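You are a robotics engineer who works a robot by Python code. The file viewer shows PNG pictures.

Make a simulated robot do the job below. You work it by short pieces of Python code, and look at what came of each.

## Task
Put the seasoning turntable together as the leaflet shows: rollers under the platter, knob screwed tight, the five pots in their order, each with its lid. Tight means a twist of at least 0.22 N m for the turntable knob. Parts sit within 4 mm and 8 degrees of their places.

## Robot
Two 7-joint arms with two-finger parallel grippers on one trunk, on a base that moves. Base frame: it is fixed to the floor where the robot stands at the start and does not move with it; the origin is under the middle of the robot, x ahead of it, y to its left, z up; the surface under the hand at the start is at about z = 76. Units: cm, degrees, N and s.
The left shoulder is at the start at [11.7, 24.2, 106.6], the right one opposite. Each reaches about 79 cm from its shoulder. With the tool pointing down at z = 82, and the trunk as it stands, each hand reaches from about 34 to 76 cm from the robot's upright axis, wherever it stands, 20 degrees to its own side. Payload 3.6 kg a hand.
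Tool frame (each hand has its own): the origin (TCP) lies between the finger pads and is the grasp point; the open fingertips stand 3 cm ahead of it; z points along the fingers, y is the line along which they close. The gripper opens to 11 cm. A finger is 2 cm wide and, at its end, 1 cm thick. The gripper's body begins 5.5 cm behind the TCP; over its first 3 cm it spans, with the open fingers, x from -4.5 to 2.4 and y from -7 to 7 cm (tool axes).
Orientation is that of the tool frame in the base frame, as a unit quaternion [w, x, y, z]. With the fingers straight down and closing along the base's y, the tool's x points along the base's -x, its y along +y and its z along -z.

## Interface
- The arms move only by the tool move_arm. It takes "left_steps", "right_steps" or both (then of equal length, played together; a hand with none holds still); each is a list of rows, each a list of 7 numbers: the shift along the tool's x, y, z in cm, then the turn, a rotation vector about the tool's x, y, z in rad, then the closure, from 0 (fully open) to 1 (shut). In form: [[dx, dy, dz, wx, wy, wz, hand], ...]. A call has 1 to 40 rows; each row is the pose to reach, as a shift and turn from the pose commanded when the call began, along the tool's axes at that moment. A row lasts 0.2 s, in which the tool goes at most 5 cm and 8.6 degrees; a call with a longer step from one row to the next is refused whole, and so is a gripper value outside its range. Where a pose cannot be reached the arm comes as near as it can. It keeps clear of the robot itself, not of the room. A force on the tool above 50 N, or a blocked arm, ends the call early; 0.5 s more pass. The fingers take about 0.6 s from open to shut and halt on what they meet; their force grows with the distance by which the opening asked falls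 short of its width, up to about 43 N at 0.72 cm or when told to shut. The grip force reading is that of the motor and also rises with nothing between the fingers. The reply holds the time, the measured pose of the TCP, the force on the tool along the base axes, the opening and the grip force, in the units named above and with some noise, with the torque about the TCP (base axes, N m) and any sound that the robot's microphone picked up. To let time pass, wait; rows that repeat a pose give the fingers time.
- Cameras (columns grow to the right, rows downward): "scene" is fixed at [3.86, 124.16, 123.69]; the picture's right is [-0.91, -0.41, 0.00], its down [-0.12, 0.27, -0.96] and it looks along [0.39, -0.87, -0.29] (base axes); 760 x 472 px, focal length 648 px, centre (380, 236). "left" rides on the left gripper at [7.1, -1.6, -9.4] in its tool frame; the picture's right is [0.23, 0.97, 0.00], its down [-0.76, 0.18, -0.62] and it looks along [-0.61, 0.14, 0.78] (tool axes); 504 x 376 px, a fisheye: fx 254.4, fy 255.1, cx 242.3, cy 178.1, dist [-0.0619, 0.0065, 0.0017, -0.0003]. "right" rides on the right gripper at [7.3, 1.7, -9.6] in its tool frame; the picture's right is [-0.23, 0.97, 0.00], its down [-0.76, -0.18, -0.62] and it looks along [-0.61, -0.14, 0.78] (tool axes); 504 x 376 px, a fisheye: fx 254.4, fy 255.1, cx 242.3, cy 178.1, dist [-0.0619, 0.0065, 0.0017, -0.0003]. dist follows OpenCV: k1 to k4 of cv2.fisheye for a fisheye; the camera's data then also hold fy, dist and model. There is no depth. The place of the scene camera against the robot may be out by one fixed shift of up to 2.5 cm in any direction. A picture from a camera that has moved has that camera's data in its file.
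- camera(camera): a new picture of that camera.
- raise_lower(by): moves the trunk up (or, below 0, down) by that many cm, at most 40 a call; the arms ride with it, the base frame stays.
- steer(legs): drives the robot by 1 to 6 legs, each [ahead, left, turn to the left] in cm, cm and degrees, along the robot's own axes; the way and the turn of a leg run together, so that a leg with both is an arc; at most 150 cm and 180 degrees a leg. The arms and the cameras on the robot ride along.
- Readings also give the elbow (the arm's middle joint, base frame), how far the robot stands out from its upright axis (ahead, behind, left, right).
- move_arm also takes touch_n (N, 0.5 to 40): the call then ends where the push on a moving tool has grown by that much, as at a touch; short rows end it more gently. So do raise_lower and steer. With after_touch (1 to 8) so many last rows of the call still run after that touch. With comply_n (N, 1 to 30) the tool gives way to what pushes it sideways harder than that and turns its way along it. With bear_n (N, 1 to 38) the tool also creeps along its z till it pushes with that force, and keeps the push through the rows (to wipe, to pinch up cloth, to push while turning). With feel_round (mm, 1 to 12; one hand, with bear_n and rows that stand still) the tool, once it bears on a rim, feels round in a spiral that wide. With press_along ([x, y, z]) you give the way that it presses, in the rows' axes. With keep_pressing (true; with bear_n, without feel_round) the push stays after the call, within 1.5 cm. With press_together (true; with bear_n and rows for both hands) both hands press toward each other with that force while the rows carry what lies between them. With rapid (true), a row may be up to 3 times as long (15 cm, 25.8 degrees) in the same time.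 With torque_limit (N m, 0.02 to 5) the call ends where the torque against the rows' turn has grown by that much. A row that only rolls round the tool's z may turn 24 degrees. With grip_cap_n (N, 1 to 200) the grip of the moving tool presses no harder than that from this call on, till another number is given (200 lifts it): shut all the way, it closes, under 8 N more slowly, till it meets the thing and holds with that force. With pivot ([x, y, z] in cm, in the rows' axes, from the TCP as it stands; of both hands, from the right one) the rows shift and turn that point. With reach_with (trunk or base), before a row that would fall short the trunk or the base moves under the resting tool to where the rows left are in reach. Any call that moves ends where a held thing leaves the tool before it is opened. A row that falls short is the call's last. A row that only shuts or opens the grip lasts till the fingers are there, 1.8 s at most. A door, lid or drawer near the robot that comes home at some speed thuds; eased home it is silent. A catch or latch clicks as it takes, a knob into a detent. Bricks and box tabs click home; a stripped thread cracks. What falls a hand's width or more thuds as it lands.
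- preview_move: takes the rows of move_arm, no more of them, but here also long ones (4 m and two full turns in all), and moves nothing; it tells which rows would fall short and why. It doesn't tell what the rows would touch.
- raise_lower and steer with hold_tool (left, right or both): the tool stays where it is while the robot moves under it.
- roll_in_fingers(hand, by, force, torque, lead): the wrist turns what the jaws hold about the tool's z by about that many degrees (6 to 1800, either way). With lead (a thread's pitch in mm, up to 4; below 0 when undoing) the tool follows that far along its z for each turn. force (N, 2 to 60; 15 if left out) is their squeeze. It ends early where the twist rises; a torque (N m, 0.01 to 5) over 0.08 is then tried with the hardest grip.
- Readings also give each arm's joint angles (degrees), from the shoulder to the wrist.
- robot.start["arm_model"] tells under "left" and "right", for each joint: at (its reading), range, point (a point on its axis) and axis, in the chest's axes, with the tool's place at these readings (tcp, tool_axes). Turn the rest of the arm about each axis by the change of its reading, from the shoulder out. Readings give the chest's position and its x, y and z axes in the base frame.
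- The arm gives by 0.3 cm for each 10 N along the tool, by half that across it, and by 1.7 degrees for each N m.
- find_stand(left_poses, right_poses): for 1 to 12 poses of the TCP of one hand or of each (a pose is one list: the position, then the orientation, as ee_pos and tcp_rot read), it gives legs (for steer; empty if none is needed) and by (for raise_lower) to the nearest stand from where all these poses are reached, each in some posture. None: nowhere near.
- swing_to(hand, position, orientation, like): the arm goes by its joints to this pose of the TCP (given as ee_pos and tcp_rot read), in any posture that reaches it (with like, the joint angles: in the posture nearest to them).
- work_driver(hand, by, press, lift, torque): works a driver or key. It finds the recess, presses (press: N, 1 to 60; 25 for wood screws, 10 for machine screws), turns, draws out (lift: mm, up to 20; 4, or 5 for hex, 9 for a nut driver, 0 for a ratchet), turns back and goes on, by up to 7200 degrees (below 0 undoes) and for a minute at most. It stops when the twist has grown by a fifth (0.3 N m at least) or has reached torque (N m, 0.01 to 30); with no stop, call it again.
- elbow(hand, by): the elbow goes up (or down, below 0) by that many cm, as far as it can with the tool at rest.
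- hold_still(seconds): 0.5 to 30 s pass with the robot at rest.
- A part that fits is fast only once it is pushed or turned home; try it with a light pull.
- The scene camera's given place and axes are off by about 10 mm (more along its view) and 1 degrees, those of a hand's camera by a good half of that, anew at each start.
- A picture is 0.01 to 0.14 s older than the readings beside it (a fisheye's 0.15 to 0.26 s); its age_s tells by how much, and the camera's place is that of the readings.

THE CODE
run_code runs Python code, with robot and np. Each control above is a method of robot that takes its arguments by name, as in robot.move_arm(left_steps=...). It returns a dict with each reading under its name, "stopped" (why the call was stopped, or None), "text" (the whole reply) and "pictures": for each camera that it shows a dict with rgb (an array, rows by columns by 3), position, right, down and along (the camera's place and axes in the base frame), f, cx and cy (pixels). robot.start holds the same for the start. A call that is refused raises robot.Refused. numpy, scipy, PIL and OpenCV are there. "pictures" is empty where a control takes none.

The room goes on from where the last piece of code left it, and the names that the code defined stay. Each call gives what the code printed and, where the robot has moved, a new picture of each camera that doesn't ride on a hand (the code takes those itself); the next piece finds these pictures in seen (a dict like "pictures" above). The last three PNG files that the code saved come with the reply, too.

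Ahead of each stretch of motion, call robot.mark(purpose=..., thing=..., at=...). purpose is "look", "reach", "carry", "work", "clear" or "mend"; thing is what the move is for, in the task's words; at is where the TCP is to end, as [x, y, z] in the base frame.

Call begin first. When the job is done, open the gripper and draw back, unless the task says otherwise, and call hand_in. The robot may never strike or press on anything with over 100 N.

Request:
begin()

```text
The code runs in /workdir/runs/start0.
time_s: 0.0
left_ee_pos: [46.5, 15.83, 107.94]
left_tcp_rot: [0.0, -0.001, 1.0, 0.0]
left_contact_force: [0.5, -0.5, 0.0]
left_moment: [0.0, -0.03, 0.02]
left_finger_gap: 10.99
left_grip_force: 0.0
left_joint angles: [142.2, 37.9, -97.9, 104.9, 162.3, -119.7, 107.8]
left_elbow: [33.05, 40.9, 121.99]
right_ee_pos: [41.53, -21.75, 107.67]
right_tcp_rot: [-0.001, 0.001, 1.0, 0.001]
right_contact_force: [-0.2, -1.5, 0.2]
right_moment: [0.01, 0.02, 0.0]
right_finger_gap: 11.0
right_grip_force: 0.0
right_joint angles: [135.3, 51.4, -84.7, 117.8, -108.9, 133.7, -157.9]
right_elbow: [30.31, -46.67, 117.75]
trunk travel left (down, up): [-18.4, 57.9]
robot x, y, heading: [0.06, 0.04, 0.1]
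stands out: [52.1, 27.0, 47.6, 53.2]
chest position: [9.85, 0.06, 107.09]
chest axes: [[0.9626, 0.0, -0.2709], [0.0, 1.0, 0.0], [0.2709, 0.0, 0.9626]]
at 0 s; pictures: scene
```

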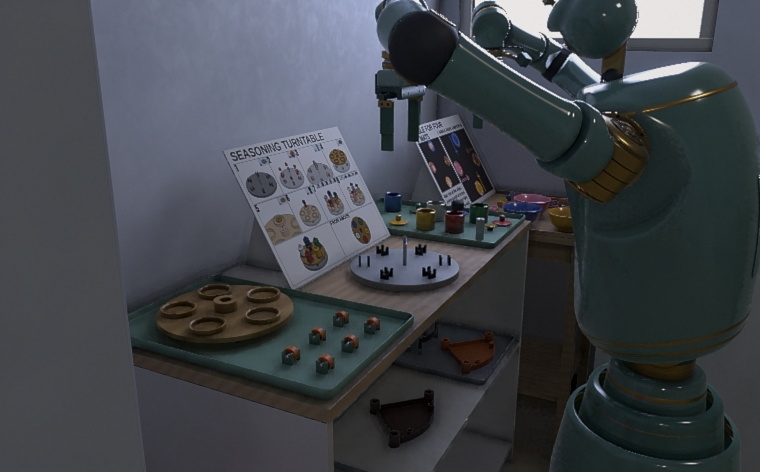

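```python
from PIL import Image
import cv2
print(robot.start.keys())
print(robot.start['arm_model'])
P={}
for c in ['scene','left','right']:
    r=robot.camera(camera=c)
    p=r['pictures'][c]
    P[c]=p
    print(c,{k:v for k,v in p.items() if k!='rgb'})
    im=Image.fromarray(p['rgb'])
    im.resize((im.width*2,im.height*2),Image.LANCZOS).save(f'{c}0.png')
```

```text
dict_keys(['stopped', 'text', 'time_s', 'left_ee_pos', 'left_tcp_rot', 'left_contact_force', 'left_moment', 'left_finger_gap', 'left_grip_force', 'left_joint angles', 'left_elbow', 'right_ee_pos', 'right_tcp_rot', 'right_contact_force', 'right_moment', 'right_finger_gap', 'right_grip_force', 'right_joint angles', 'right_elbow', 'trunk travel left (down, up)', 'robot x, y, heading', 'stands out', 'chest position', 'chest axes', 'pictures', 'arm_model'])
{'left': {'at': [142.2, 37.85, -97.89, 104.93, 162.28, -119.74, 107.84], 'range': [[-66.0, 170.0], [-23.0, 147.0], [-147.0, 147.0], [2.0, 144.0], [-164.0, 164.0], [-164.0, 164.0], [-172.0, 172.0]], 'point': [[1.93, 17.37, 0.01], [1.93, 24.17, 0.01], [6.45, 29.92, 5.85], [18.41, 41.04, 20.64], [23.27, 33.76, 24.75], [29.93, 15.86, 29.1], [31.42, 15.86, 23.81]], 'axis': [[0.0, -1.0, 0.0], [-0.7906, 0.0, 0.6124], [-0.4835, -0.6136, -0.6242], [0.7315, 0.1083, -0.6731], [-0.3399, 0.9138, -0.2223], [-0.9292, 0.2645, 0.2581], [-0.2709, 0.0001, 0.9626]], 'slides': [False, False, False, False, False, False, False], 'tcp': [35.07, 15.86, 10.81], 'tool_axes': [[-0.9626, -0.001, -0.2709], [-0.001, 1.0, -0.0004], [0.2709, -0.0001, -0.9626]]}, 'right': {'at': [135.32, 51.4, -84.67, 117.82, -108.9, 133.74, -157.93], 'range': [[-66.0, 170.0], [-23.0, 147.0], [-147.0, 147.0], [2.0, 144.0], [-164.0, 164.0], [-164.0, 164.0], [-172.0, 172.0]], 'point': [[1.93, -17.36, 0.01],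 [1.93, -24.17, 0.01], [6.03, -31.48, 4.17], [17.0, -46.74, 15.67], [20.82, -39.49, 20.79], [25.14, -21.58, 27.45], [26.63, -21.59, 22.16]], 'axis': [[0.0, -1.0, 0.0], [0.7115, 0.0, -0.7027], [0.4383, -0.7816, 0.4439], [-0.7595, -0.0579, 0.648], [0.2206, 0.9141, 0.3402], [-0.178, 0.8022, -0.5699], [0.2705, -0.0004, -0.9627]], 'slides': [False, False, False, False, False, False, False], 'tcp': [30.28, -21.59, 9.16], 'tool_axes': [[-0.9627, -0.0003, -0.2705], [-0.0001, 1.0, -0.0004], [0.2705, -0.0004, -0.9627]]}}
scene {'position': array([  3.86, 124.16, 123.69]), 'right': array([-0.912 , -0.4101,  0.    ]), 'down': array([-0.12  ,  0.2669, -0.9562]), 'along': array([ 0.3921, -0.8721, -0.2926]), 'f': 648.4, 'cx': 380.0, 'cy': 236.0, 'age_s': 0.089}
left {'position': array([ 39.41,  14.28, 117.4 ]), 'right': array([-0.2285,  0.9735, -0.    ]), 'down': array([0.7626, 0.179 , 0.6216]), 'along': array([ 0.6051,  0.1421, -0.7834]), 'f': 254.4, 'cx': 242.3, 'cy': 178.1, 'fy': 255.1, 'dist': array([-0.0619,  0.0065,  0.0017, -0.0003]), 'model': 'fisheye', 'age_s': 0.194}
right {'position': array([ 34.29, -19.84, 117.27]), 'right': array([ 0.227 ,  0.9739, -0.0016]), 'down': array([ 0.7625, -0.1766,  0.6224]), 'along': array([ 0.6058, -0.1426, -0.7827]), 'f': 254.4, 'cx': 242.3, 'cy': 178.1, 'fy': 255.1, 'dist': array([-0.0619,  0.0065,  0.0017, -0.0003]), 'model': 'fisheye', 'age_s': 0.178}
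at 0 s; pictures: scene0.png, left0.png, right0.png
```

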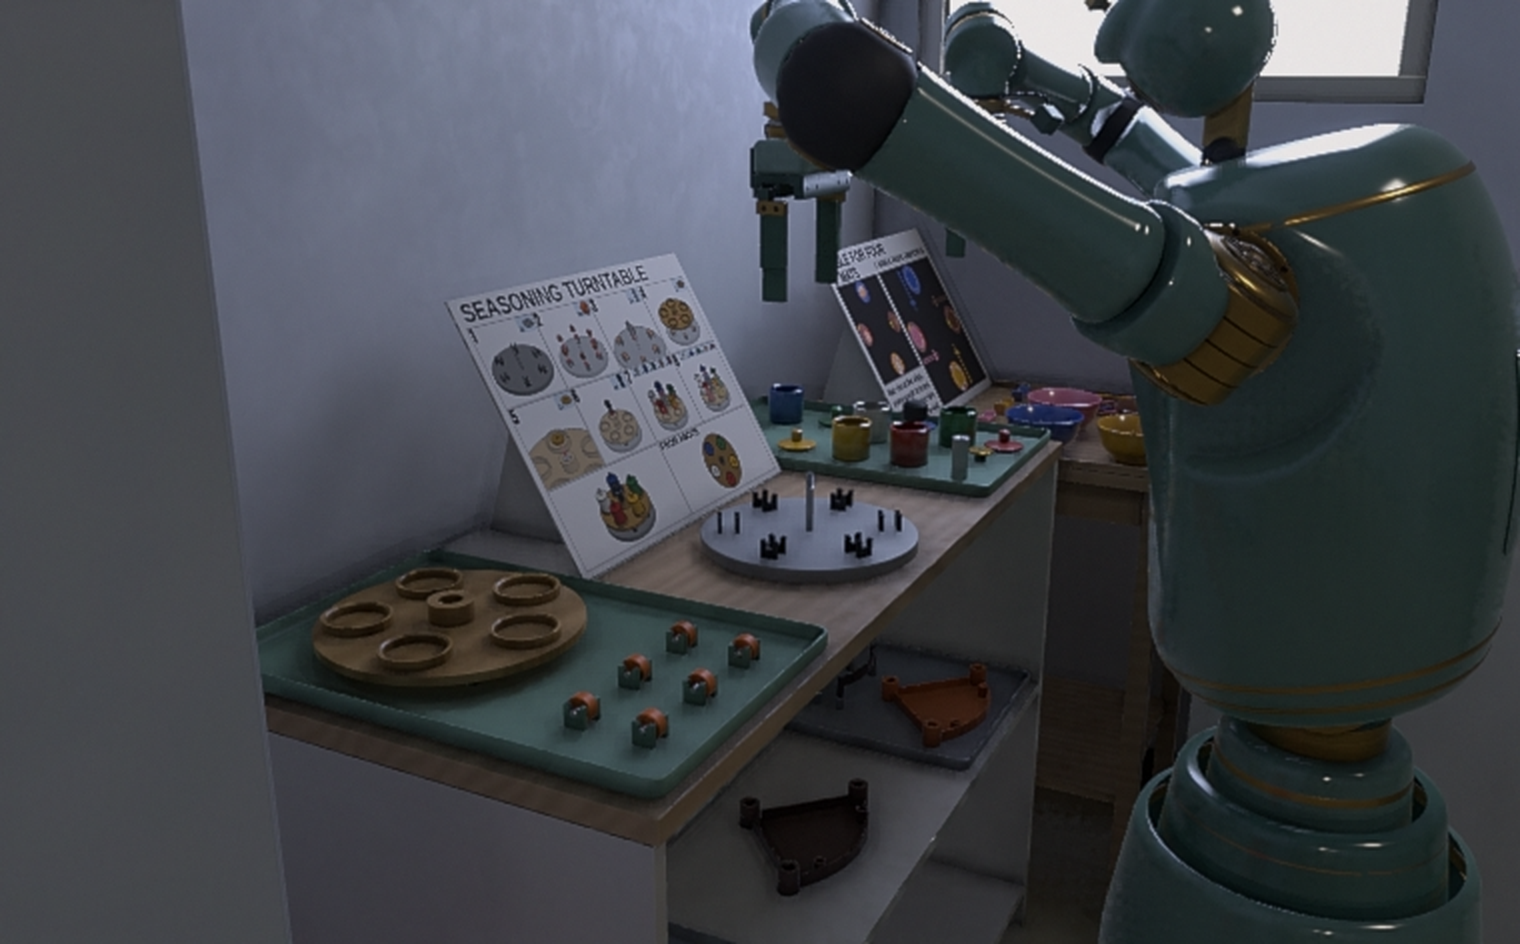

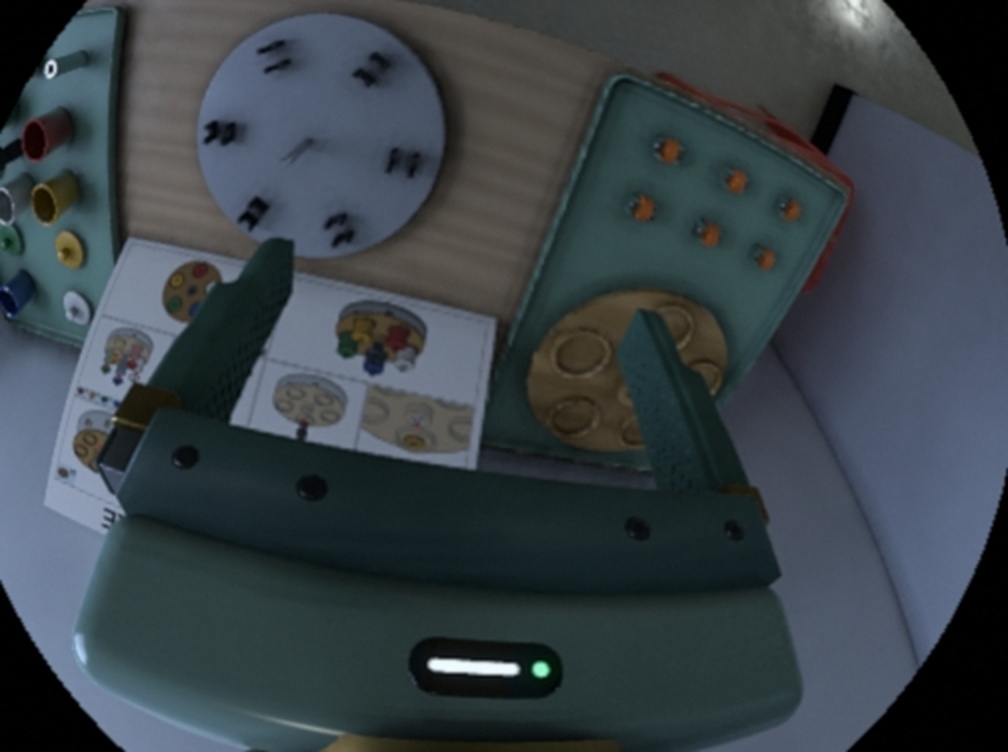

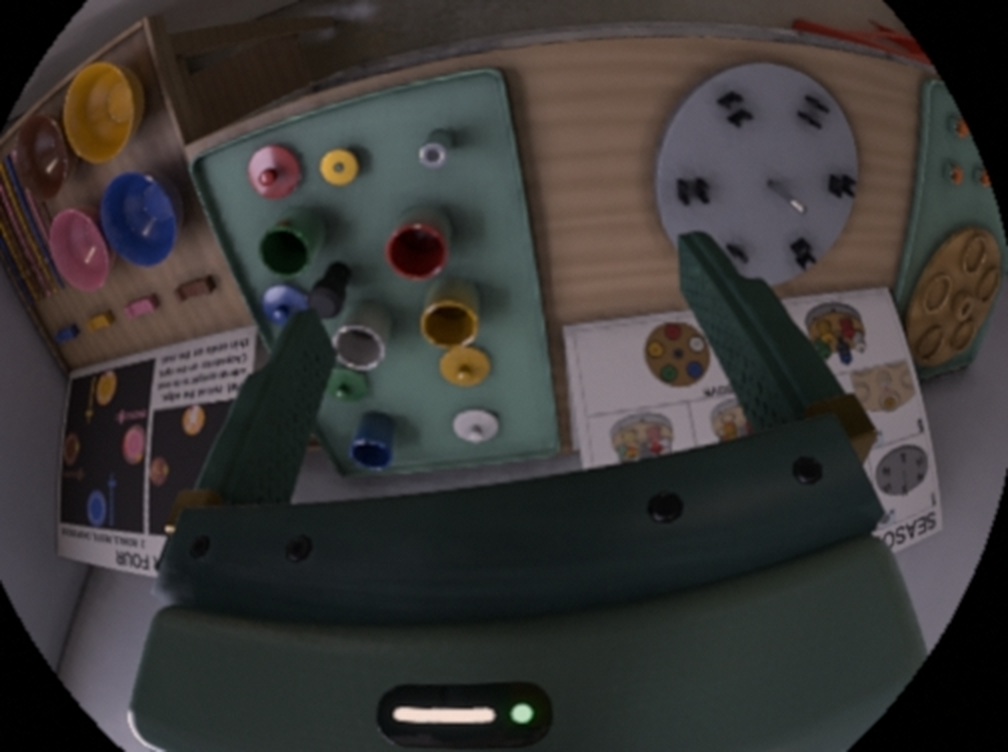

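```python
def grab(c,n=1):
    acc=None
    for i in range(n):
        r=robot.camera(camera=c); p=r['pictures'][c]
        a=p['rgb'].astype(np.float32)
        acc=a if acc is None else acc+a
    p=dict(p); p['rgb']=(acc/n); p['r']=r
    return p
def crop(p,box,s,name,gamma=1.0,gain=1.0):
    a=p['rgb'] if isinstance(p,dict) else p
    x0,y0,x1,y1=box
    a=np.asarray(a,dtype=np.float32)[y0:y1,x0:x1]
    a=cv2.resize(a,None,fx=s,fy=s,interpolation=cv2.INTER_CUBIC)
    a=np.clip(a*gain,0,255)
    a=255*(a/255)**gamma
    Image.fromarray(a.astype(np.uint8)).save(name)
S0=grab('scene',12); L0=grab('left',12); R0=grab('right',12)
crop(S0,(215,115,400,300),7,'a.png',0.8,1.3)
crop(S0,(340,175,540,300),7,'b.png',0.8,1.3)
crop(S0,(120,265,420,405),5,'c.png',0.8,1.3)
```

```text
at 0 s; pictures: a.png, b.png, c.png
```

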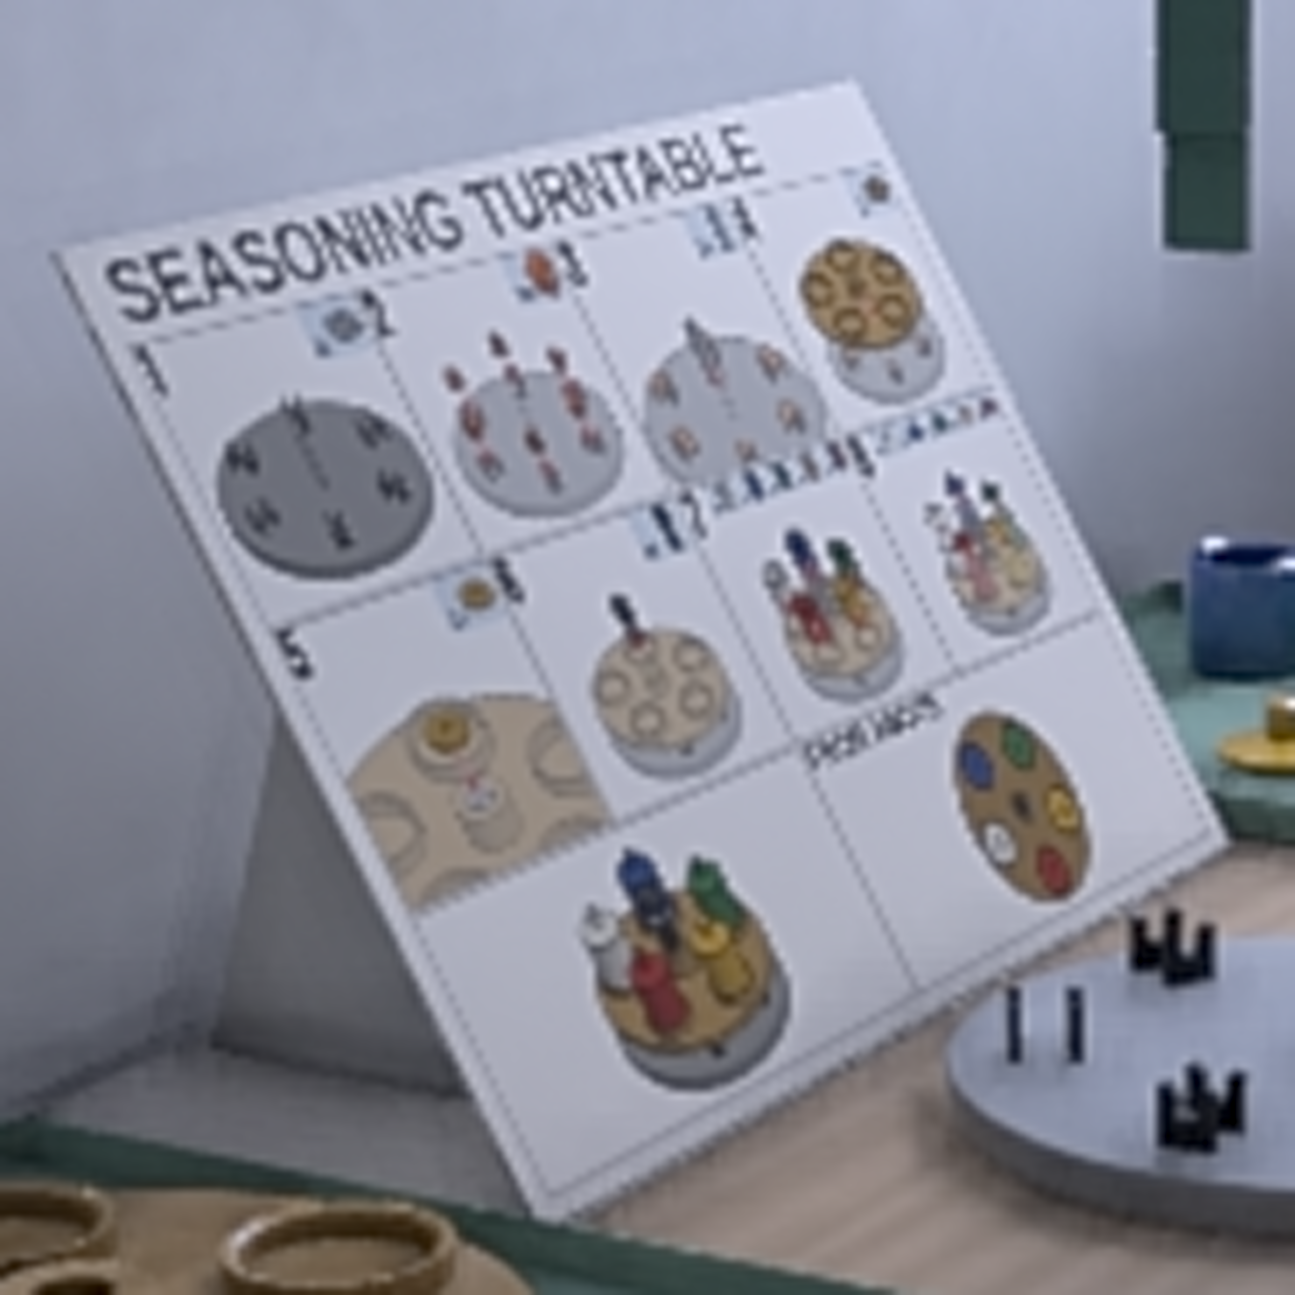

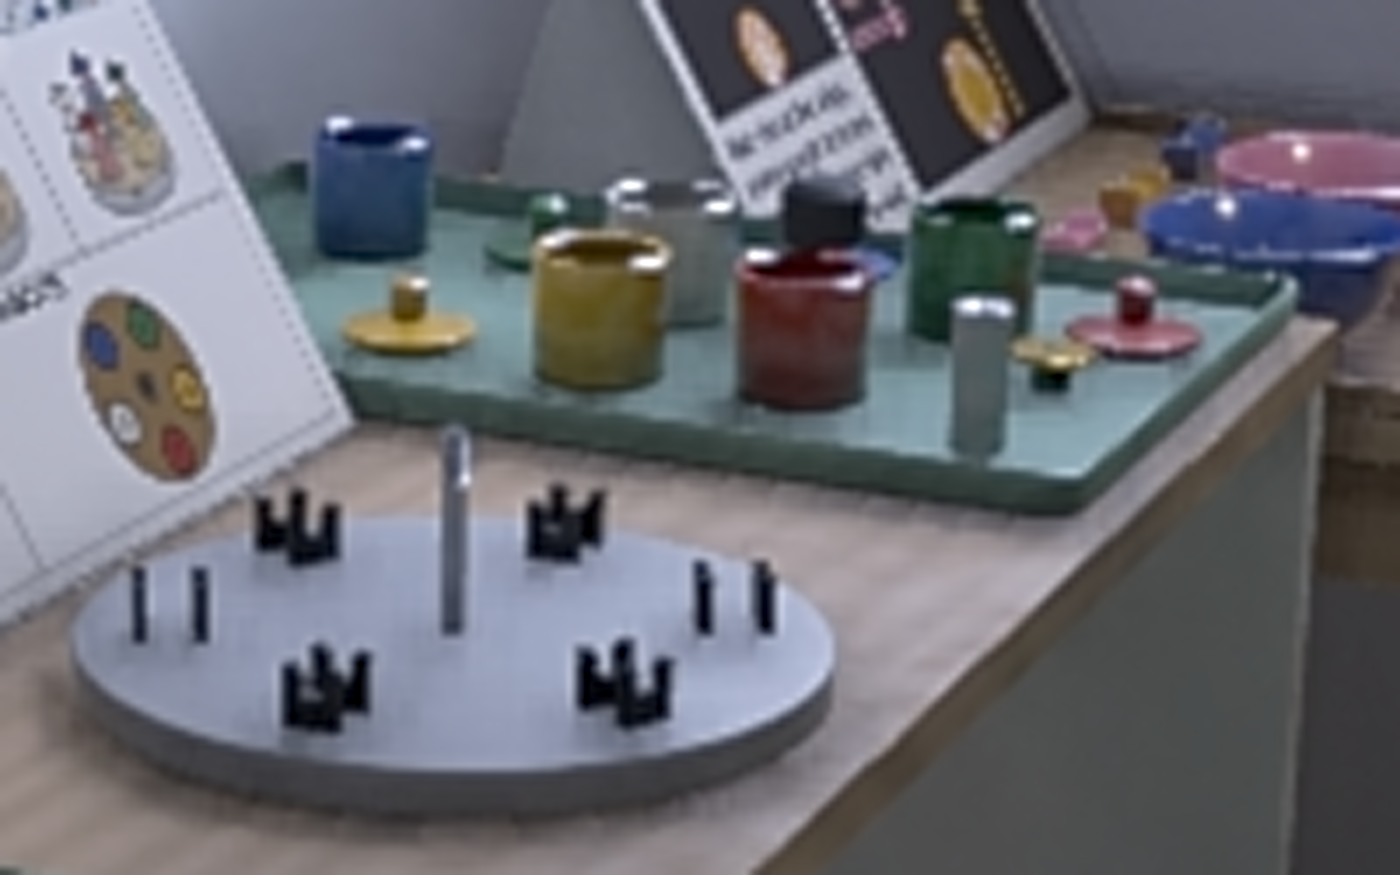

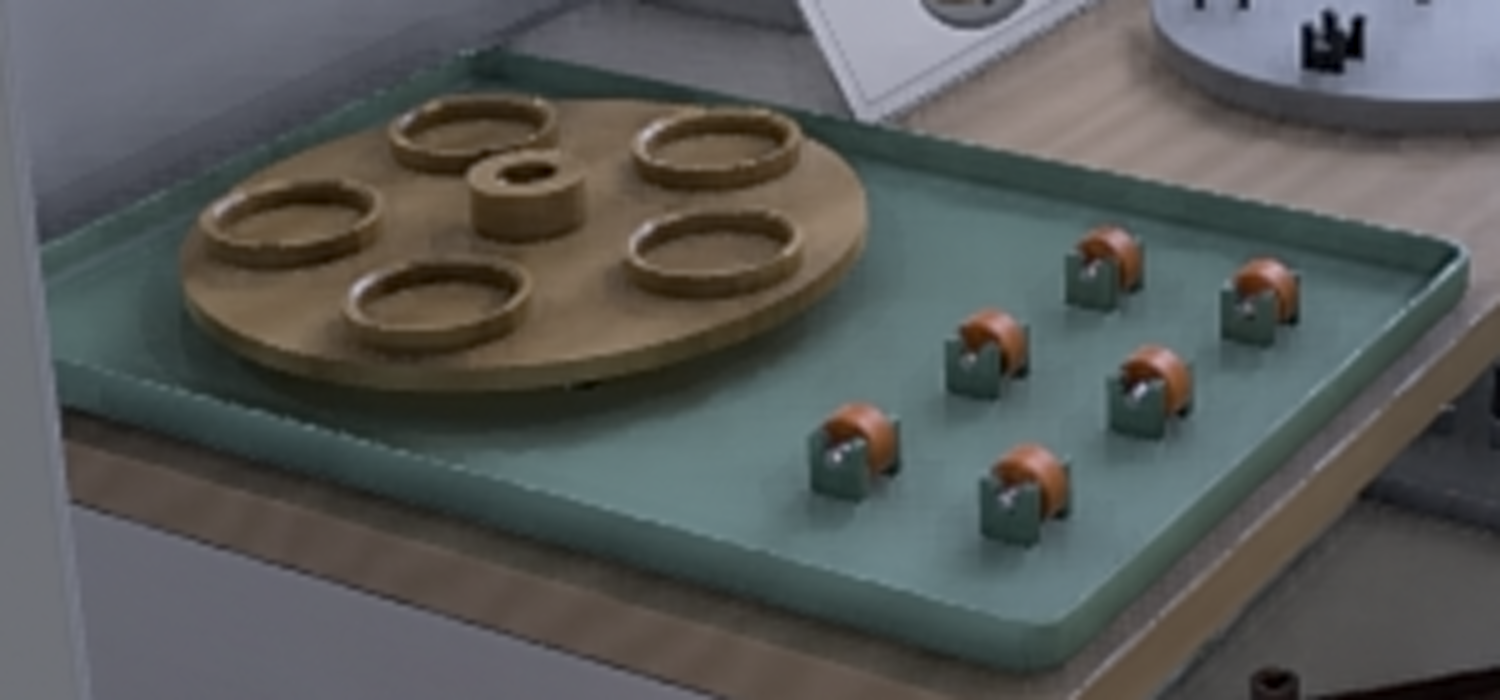

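```python
from scipy.spatial.transform import Rotation as Rot
from scipy.optimize import least_squares
np.set_printoptions(precision=2,suppress=True,linewidth=150)
def camR(p): return np.array([p['right'],p['down'],p['along']],float)
def proj(p,X):
    X=np.asarray(X,float); c=(X-p['position'])@camR(p).T
    if p.get('model')=='fisheye':
        r=np.hypot(c[...,0],c[...,1])+1e-12; th=np.arctan2(r,c[...,2]); k=p['dist']
        td=th*(1+k[0]*th**2+k[1]*th**4+k[2]*th**6+k[3]*th**8)
        return np.stack([p['cx']+p['f']*td*c[...,0]/r,p['cy']+p['fy']*td*c[...,1]/r],-1)
    return np.stack([p['cx']+p['f']*c[...,0]/c[...,2],p['cy']+p['f']*c[...,1]/c[...,2]],-1)
def ray(p,uv):
    uv=np.asarray(uv,float)
    if p.get('model')=='fisheye':
        x=(uv[...,0]-p['cx'])/p['f']; y=(uv[...,1]-p['cy'])/p['fy']; td=np.hypot(x,y)+1e-12; th=td.copy(); k=p['dist']
        for i in range(12): th=td/(1+k[0]*th**2+k[1]*th**4+k[2]*th**6+k[3]*th**8)
        d=np.stack([np.sin(th)*x/td,np.sin(th)*y/td,np.cos(th)],-1)
    else:
        d=np.stack([(uv[...,0]-p['cx'])/p['f'],(uv[...,1]-p['cy'])/p['f'],np.ones(uv.shape[:-1])],-1)
    d=d@np.linalg.inv(camR(p)).T
    return d/np.linalg.norm(d,axis=-1,keepdims=True)
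def onz(p,uv,z):
    d=ray(p,uv); t=(z-p['position'][2])/d[...,2]
    return p['position']+d*np.asarray(t)[...,None]
def tri(*obs):
    A=np.zeros((3,3)); b=np.zeros(3)
    for p,uv in obs:
        d=ray(p,uv); M=np.eye(3)-np.outer(d,d); A+=M; b+=M@p['position']
    X=np.linalg.solve(A,b)
    return X,[np.round(proj(p,X)-np.array(uv),1).tolist() for p,uv in obs]
def tone(a,gain=1.3,gamma=0.8):
    return (255*(np.clip(a*gain,0,255)/255)**gamma).astype(np.uint8)
def warp(p,G):
    uv=proj(p,G).astype(np.float32)
    return cv2.remap(np.asarray(p['rgb'],np.float32),uv[...,0],uv[...,1],cv2.INTER_CUBIC)
def ortho(p,z,xr,yr,s,name=None,grid=5,gain=1.3,gamma=0.8):
    # top view: up = +x, left = +y
    xs=xr[1]-(np.arange(int((xr[1]-xr[0])*s))+.5)/s; ys=yr[1]-(np.arange(int((yr[1]-yr[0])*s))+.5)/s
    G=np.stack(list(np.meshgrid(xs,ys,indexing='ij'))+[np.full((len(xs),len(ys)),z)],-1)
    a=tone(warp(p,G),gain,gamma).copy()
    if grid:
        o=a.copy()
        for x in np.arange(np.ceil(xr[0]/grid)*grid,xr[1],grid):
            v=int(round((xr[1]-x)*s-.5)); cv2.line(o,(0,v),(a.shape[1],v),(255,255,0),1); cv2.putText(a,f'{x:g}',(2,v-2),0,.45,(255,255,255),1); cv2.putText(o,f'{x:g}',(2,v-2),0,.45,(255,255,255),1)
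        for y in np.arange(np.ceil(yr[0]/grid)*grid,yr[1],grid):
            u=int(round((yr[1]-y)*s-.5)); cv2.line(o,(u,0),(u,a.shape[0]),(255,255,0),1); cv2.putText(a,f'{y:g}',(u+2,12),0,.45,(255,255,255),1); cv2.putText(o,f'{y:g}',(u+2,12),0,.45,(255,255,255),1)
        a=cv2.addWeighted(a,.7,o,.3,0)
    if name: Image.fromarray(a).save(name)
    return a
crop(L0,(0,0,252,188),6,'a.png',0.8,1.3)
crop(R0,(80,10,300,245),6,'b.png',0.8,1.3)
crop(R0,(270,10,504,280),5,'c.png',0.8,1.3)
```

```text
at 0 s; pictures: a.png, b.png, c.png
```

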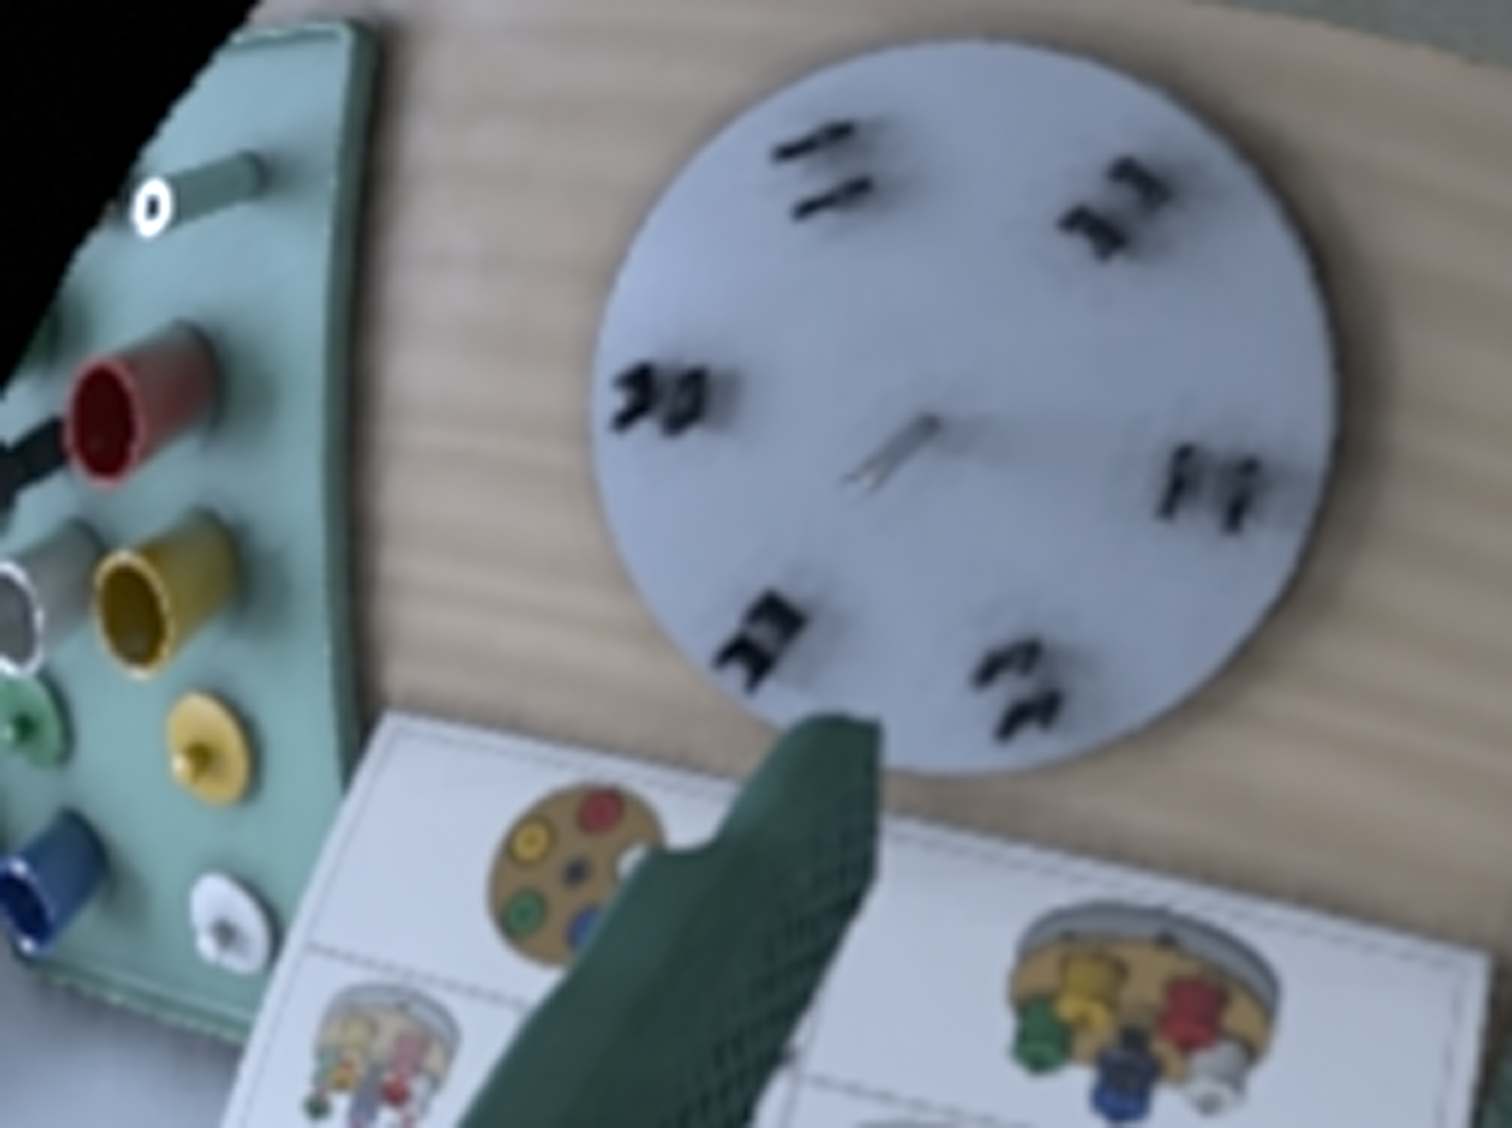

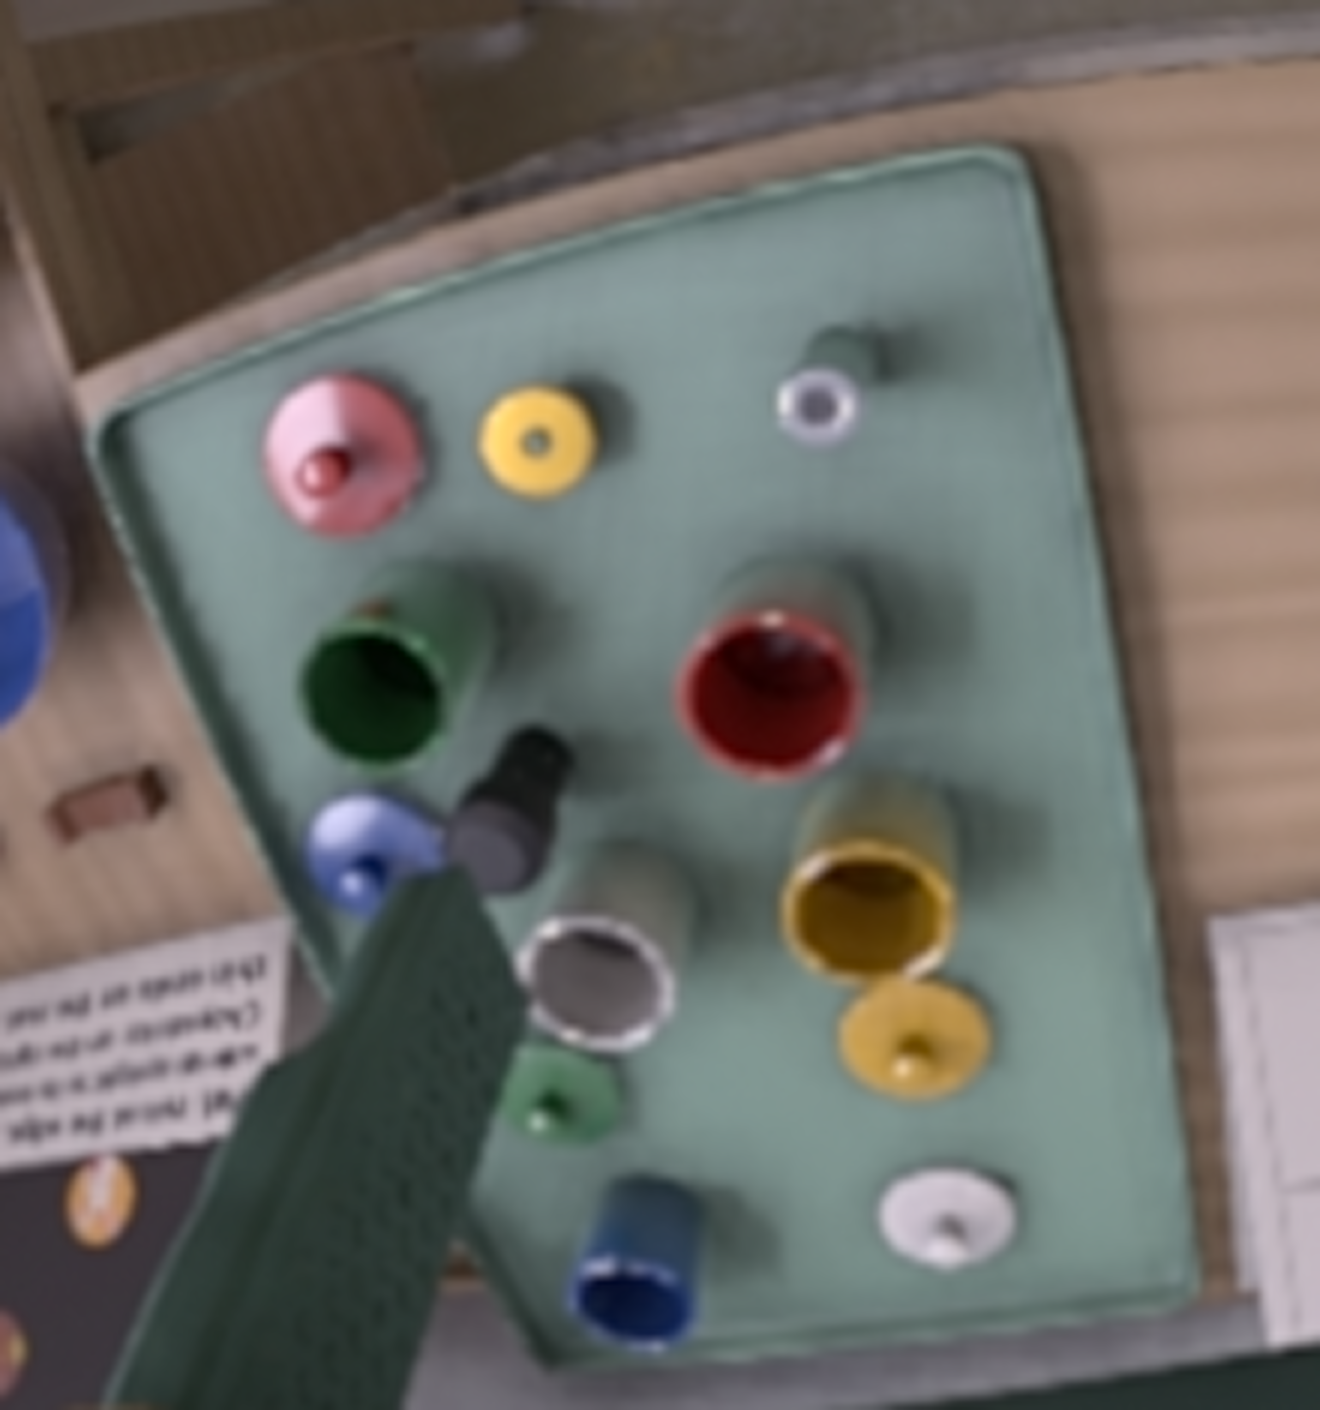

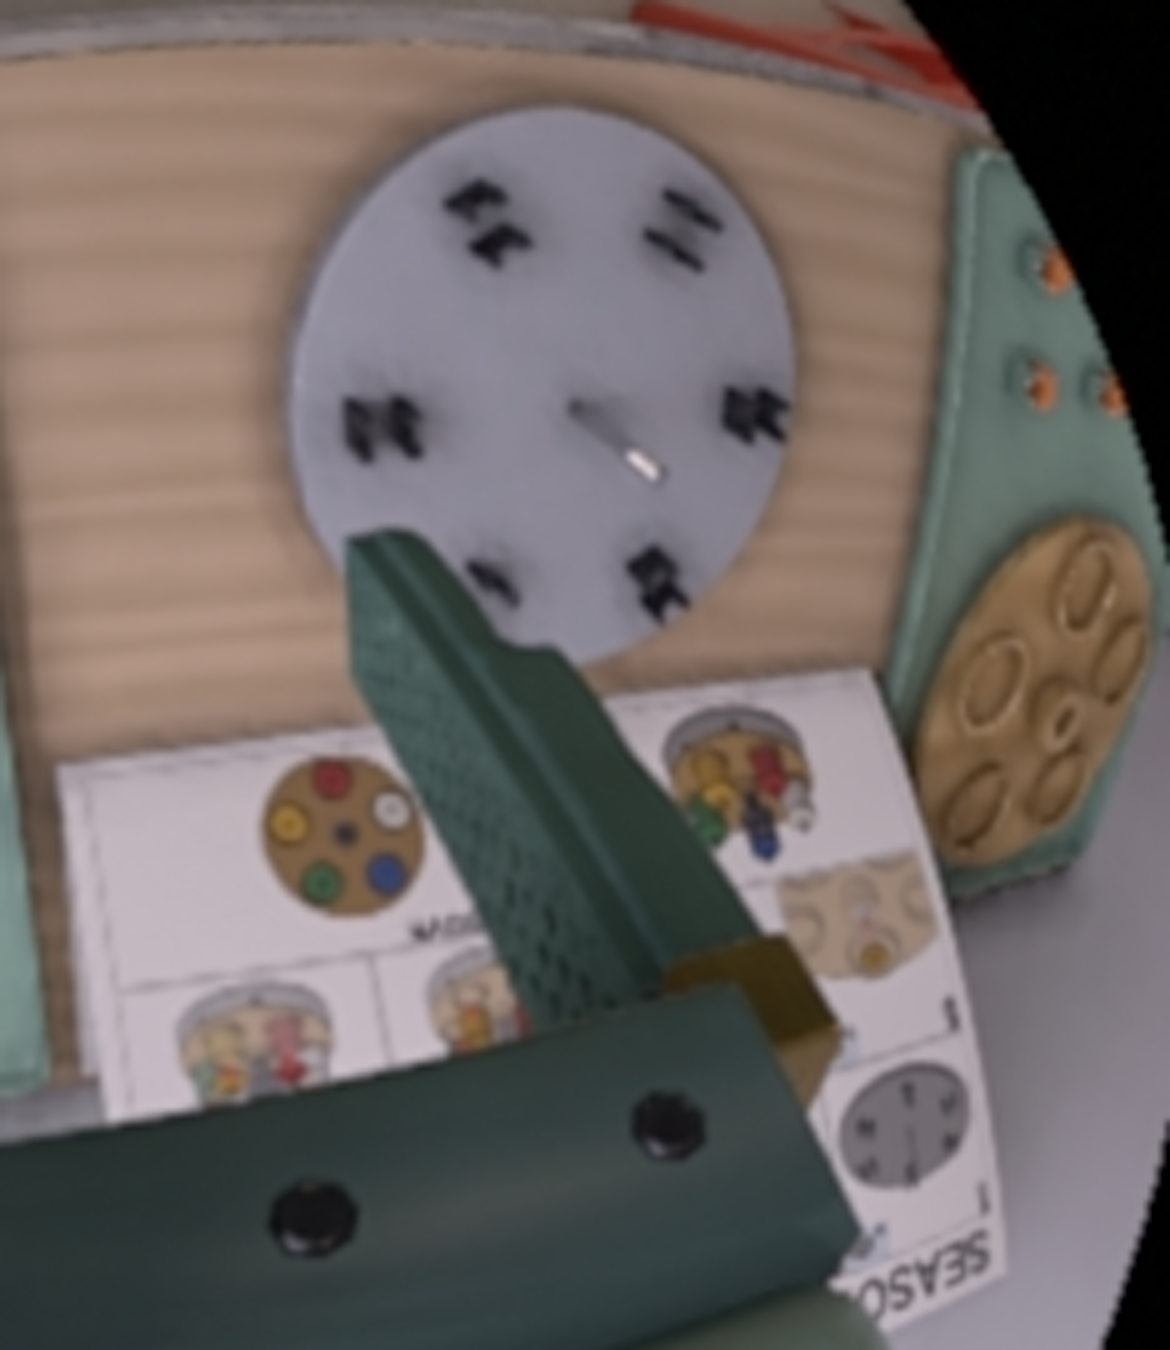

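```python
def cp(box,s,u,v): return (box[0]+(u+.5)/s-.5, box[1]+(v+.5)/s-.5)
La=lambda u,v:(L0,cp((0,0),6,u,v)); Rb=lambda u,v:(R0,cp((80,10),6,u,v)); Rc=lambda u,v:(R0,cp((270,10),5,u,v))
Sb=lambda u,v:(S0,cp((340,175),7,u,v)); Sc=lambda u,v:(S0,cp((120,265),5,u,v)); Sa=lambda u,v:(S0,cp((215,115),7,u,v))
print('post base',tri(La(932,424),Rc(575,408)), tri(La(932,424),Rc(575,408),Sb(453,632)))
print('post top',tri(La(855,490),Rc(655,472)), tri(La(855,490),Rc(655,472),Sb(456,425)))
print('sleeve top',tri(La(152,206),Rb(818,405)), tri(La(152,206),Rb(818,405),Sb(981,303)))
print('red top',tri(La(103,422),Rb(770,695)), tri(La(103,422),Rb(770,695),Sb(805,263)))
print('yel top',tri(La(135,614),Rb(868,912)), tri(La(135,614),Rb(868,912),Sb(600,244)))
print('leaflet c1',tri(La(388,713),Rc(58,768)), tri(La(388,713),Rc(58,768),Sb(355,425)))
print('leaflet c2',tri(La(1488,955),Rc(868,668)), tri(La(1488,955),Rc(868,668),Sa(535,1222)))
ortho(L0,77.5,(25,80),(-25,65),16,'a.png')
ortho(R0,77.5,(25,80),(-65,25),16,'b.png')
ortho(S0,77.5,(25,80),(-55,65),12,'c.png')
```

```text
post base (array([51.17,  2.51, 78.05]), [[0.3, -0.8], [0.0, 0.8]]) (array([51.84,  2.77, 77.31]), [[2.7, 2.0], [-0.7, 2.6], [4.0, 0.2]])
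post top (array([51.21,  2.49, 83.96]), [[0.4, -1.3], [0.0, 1.2]]) (array([51.8 ,  2.71, 83.7 ]), [[2.1, 2.1], [0.1, 3.6], [4.2, 1.1]])
sleeve top (array([ 43.26, -25.89,  81.4 ]), [[0.2, -0.8], [0.1, 1.1]]) (array([ 43.65, -25.77,  81.42]), [[0.5, 1.0], [1.6, 3.3], [3.2, 0.3]])
red top (array([ 50.79, -29.37,  81.08]), [[0.2, -0.6], [0.1, 0.8]]) (array([ 51.21, -29.31,  81.07]), [[0.5, 1.2], [1.2, 2.9], [3.1, 0.7]])
yel top (array([ 58.23, -28.71,  80.93]), [[0.1, -0.4], [0.0, 0.5]]) (array([ 58.77, -28.67,  80.94]), [[0.5, 1.9], [1.1, 2.9], [3.5, 1.4]])
leaflet c1 (array([ 63.66, -18.93,  76.86]), [[-0.0, 0.0], [-0.0, -0.0]]) (array([ 64.56, -19.06,  76.14]), [[1.7, 2.1], [-0.4, 1.6], [3.2, 0.5]])
leaflet c2 (array([65.02, 21.3 , 78.19]), [[-0.0, 0.0], [-0.0, -0.0]]) (array([67.19, 22.82, 76.14]), [[4.6, 4.5], [-2.0, 2.2], [6.4, 2.0]])
at 0 s; pictures: a.png, b.png, c.png
```

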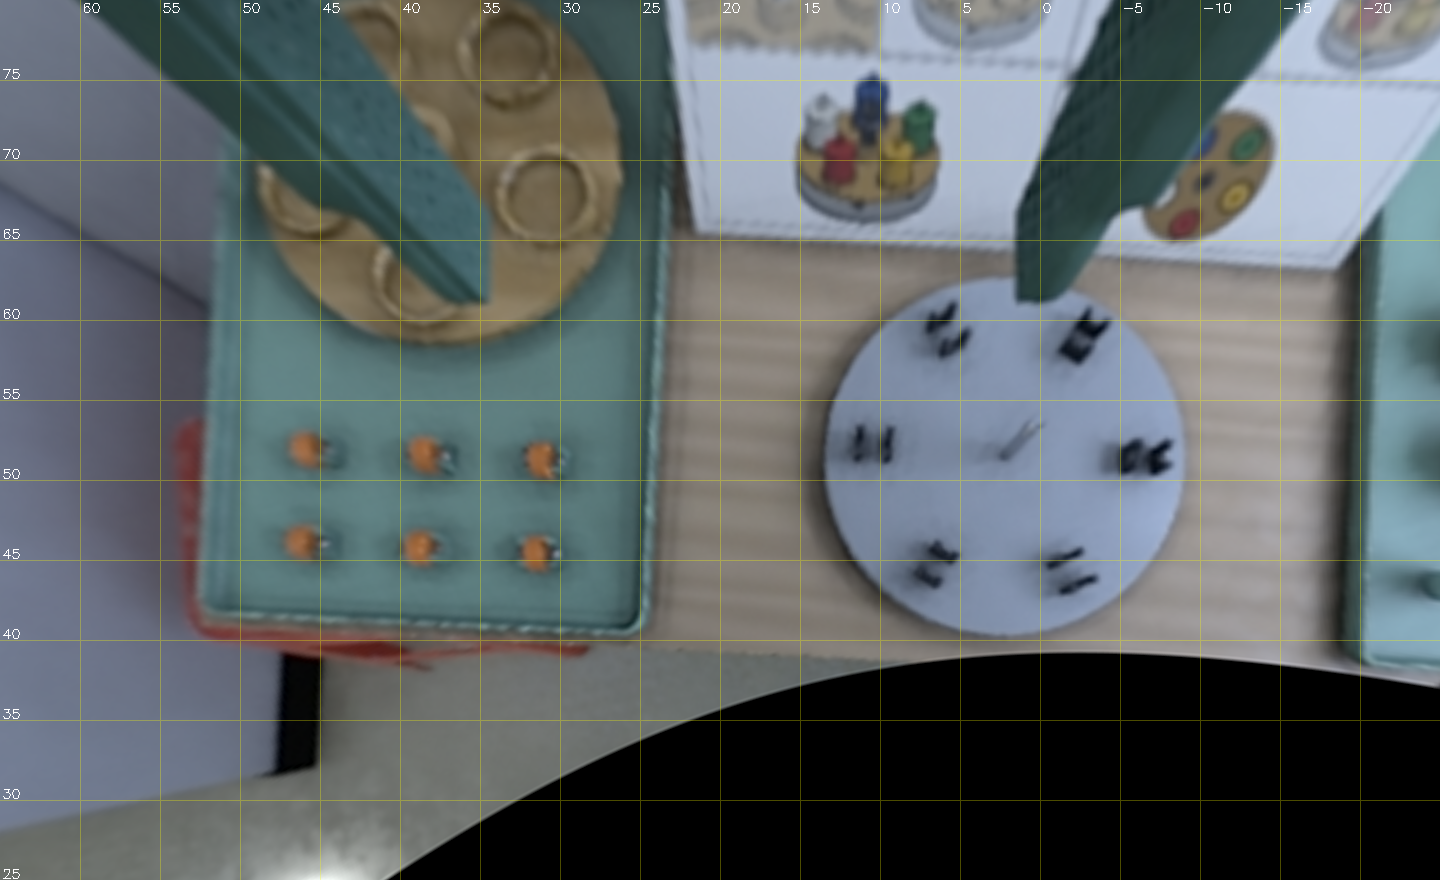

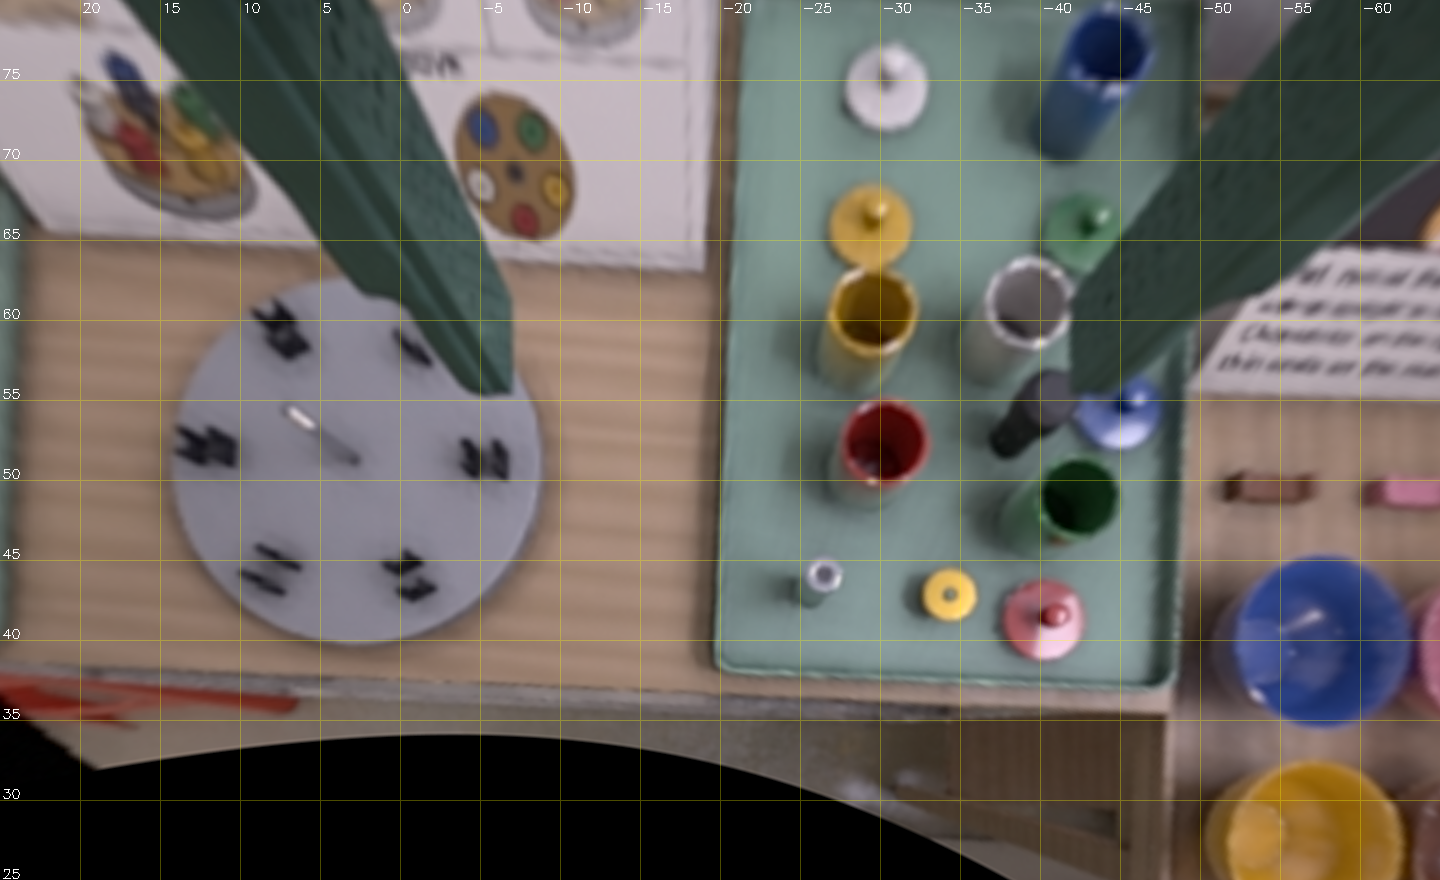

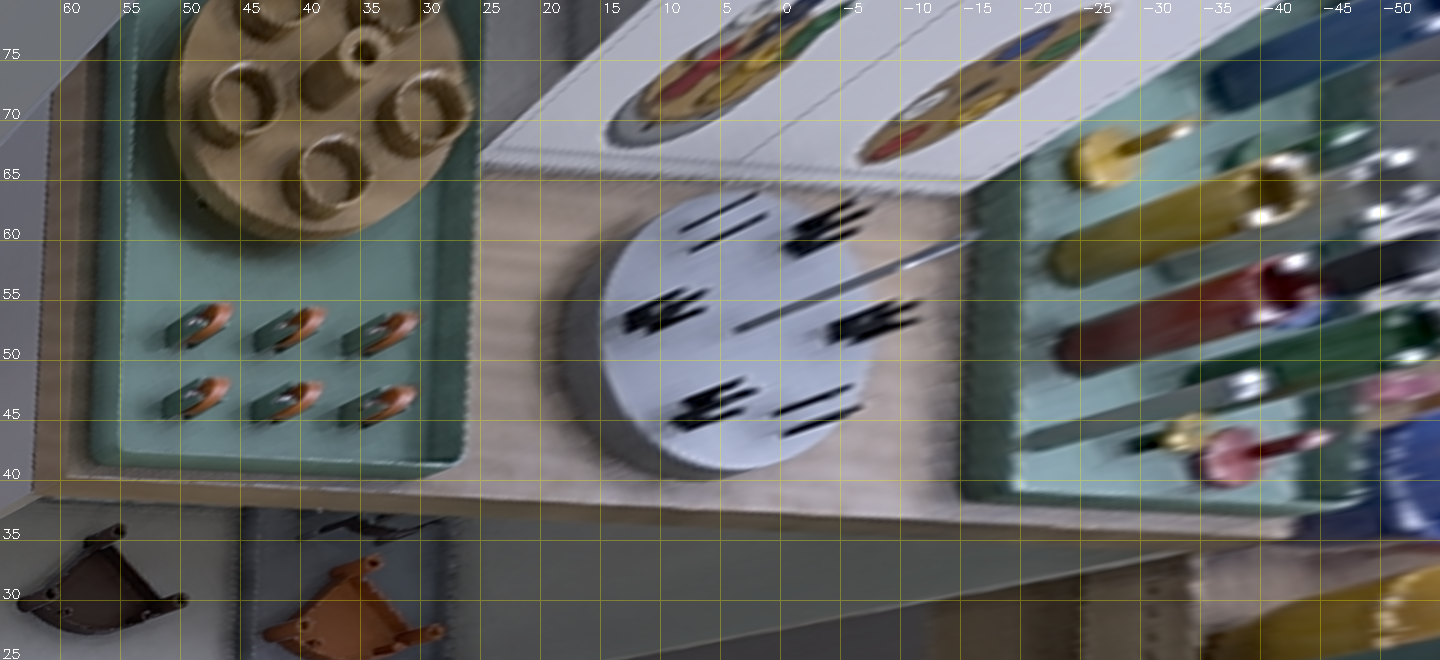

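```python
src=np.array([Sa(52,250)[1],Sa(852,78)[1],Sa(1230,848)[1],Sa(535,1222)[1]],np.float32)
W,H=1500,1150
M=cv2.getPerspectiveTransform(src,np.array([[0,0],[W,0],[W,H],[0,H]],np.float32))
Image.fromarray(tone(cv2.warpPerspective(S0['rgb'],M,(W,H),flags=cv2.INTER_LANCZOS4))).save('a.png')
# 3D plane of the leaflet
print(tri(Sa(52,250),Rc(1005,1275)), tri(Sa(852,78),(L0,(22,251))))
c_br=np.array([63.7,-18.9,76.5]); c_bl=np.array([66.0,22.3,76.5])
```

```text
(array([ 82.72,  23.  , 102.54]), [[0.5, 1.7], [0.3, 1.3]]) (array([ 81.13, -21.75, 101.6 ]), [[1.7, 3.2], [-0.4, 4.2]])
at 0 s; pictures: a.png
```

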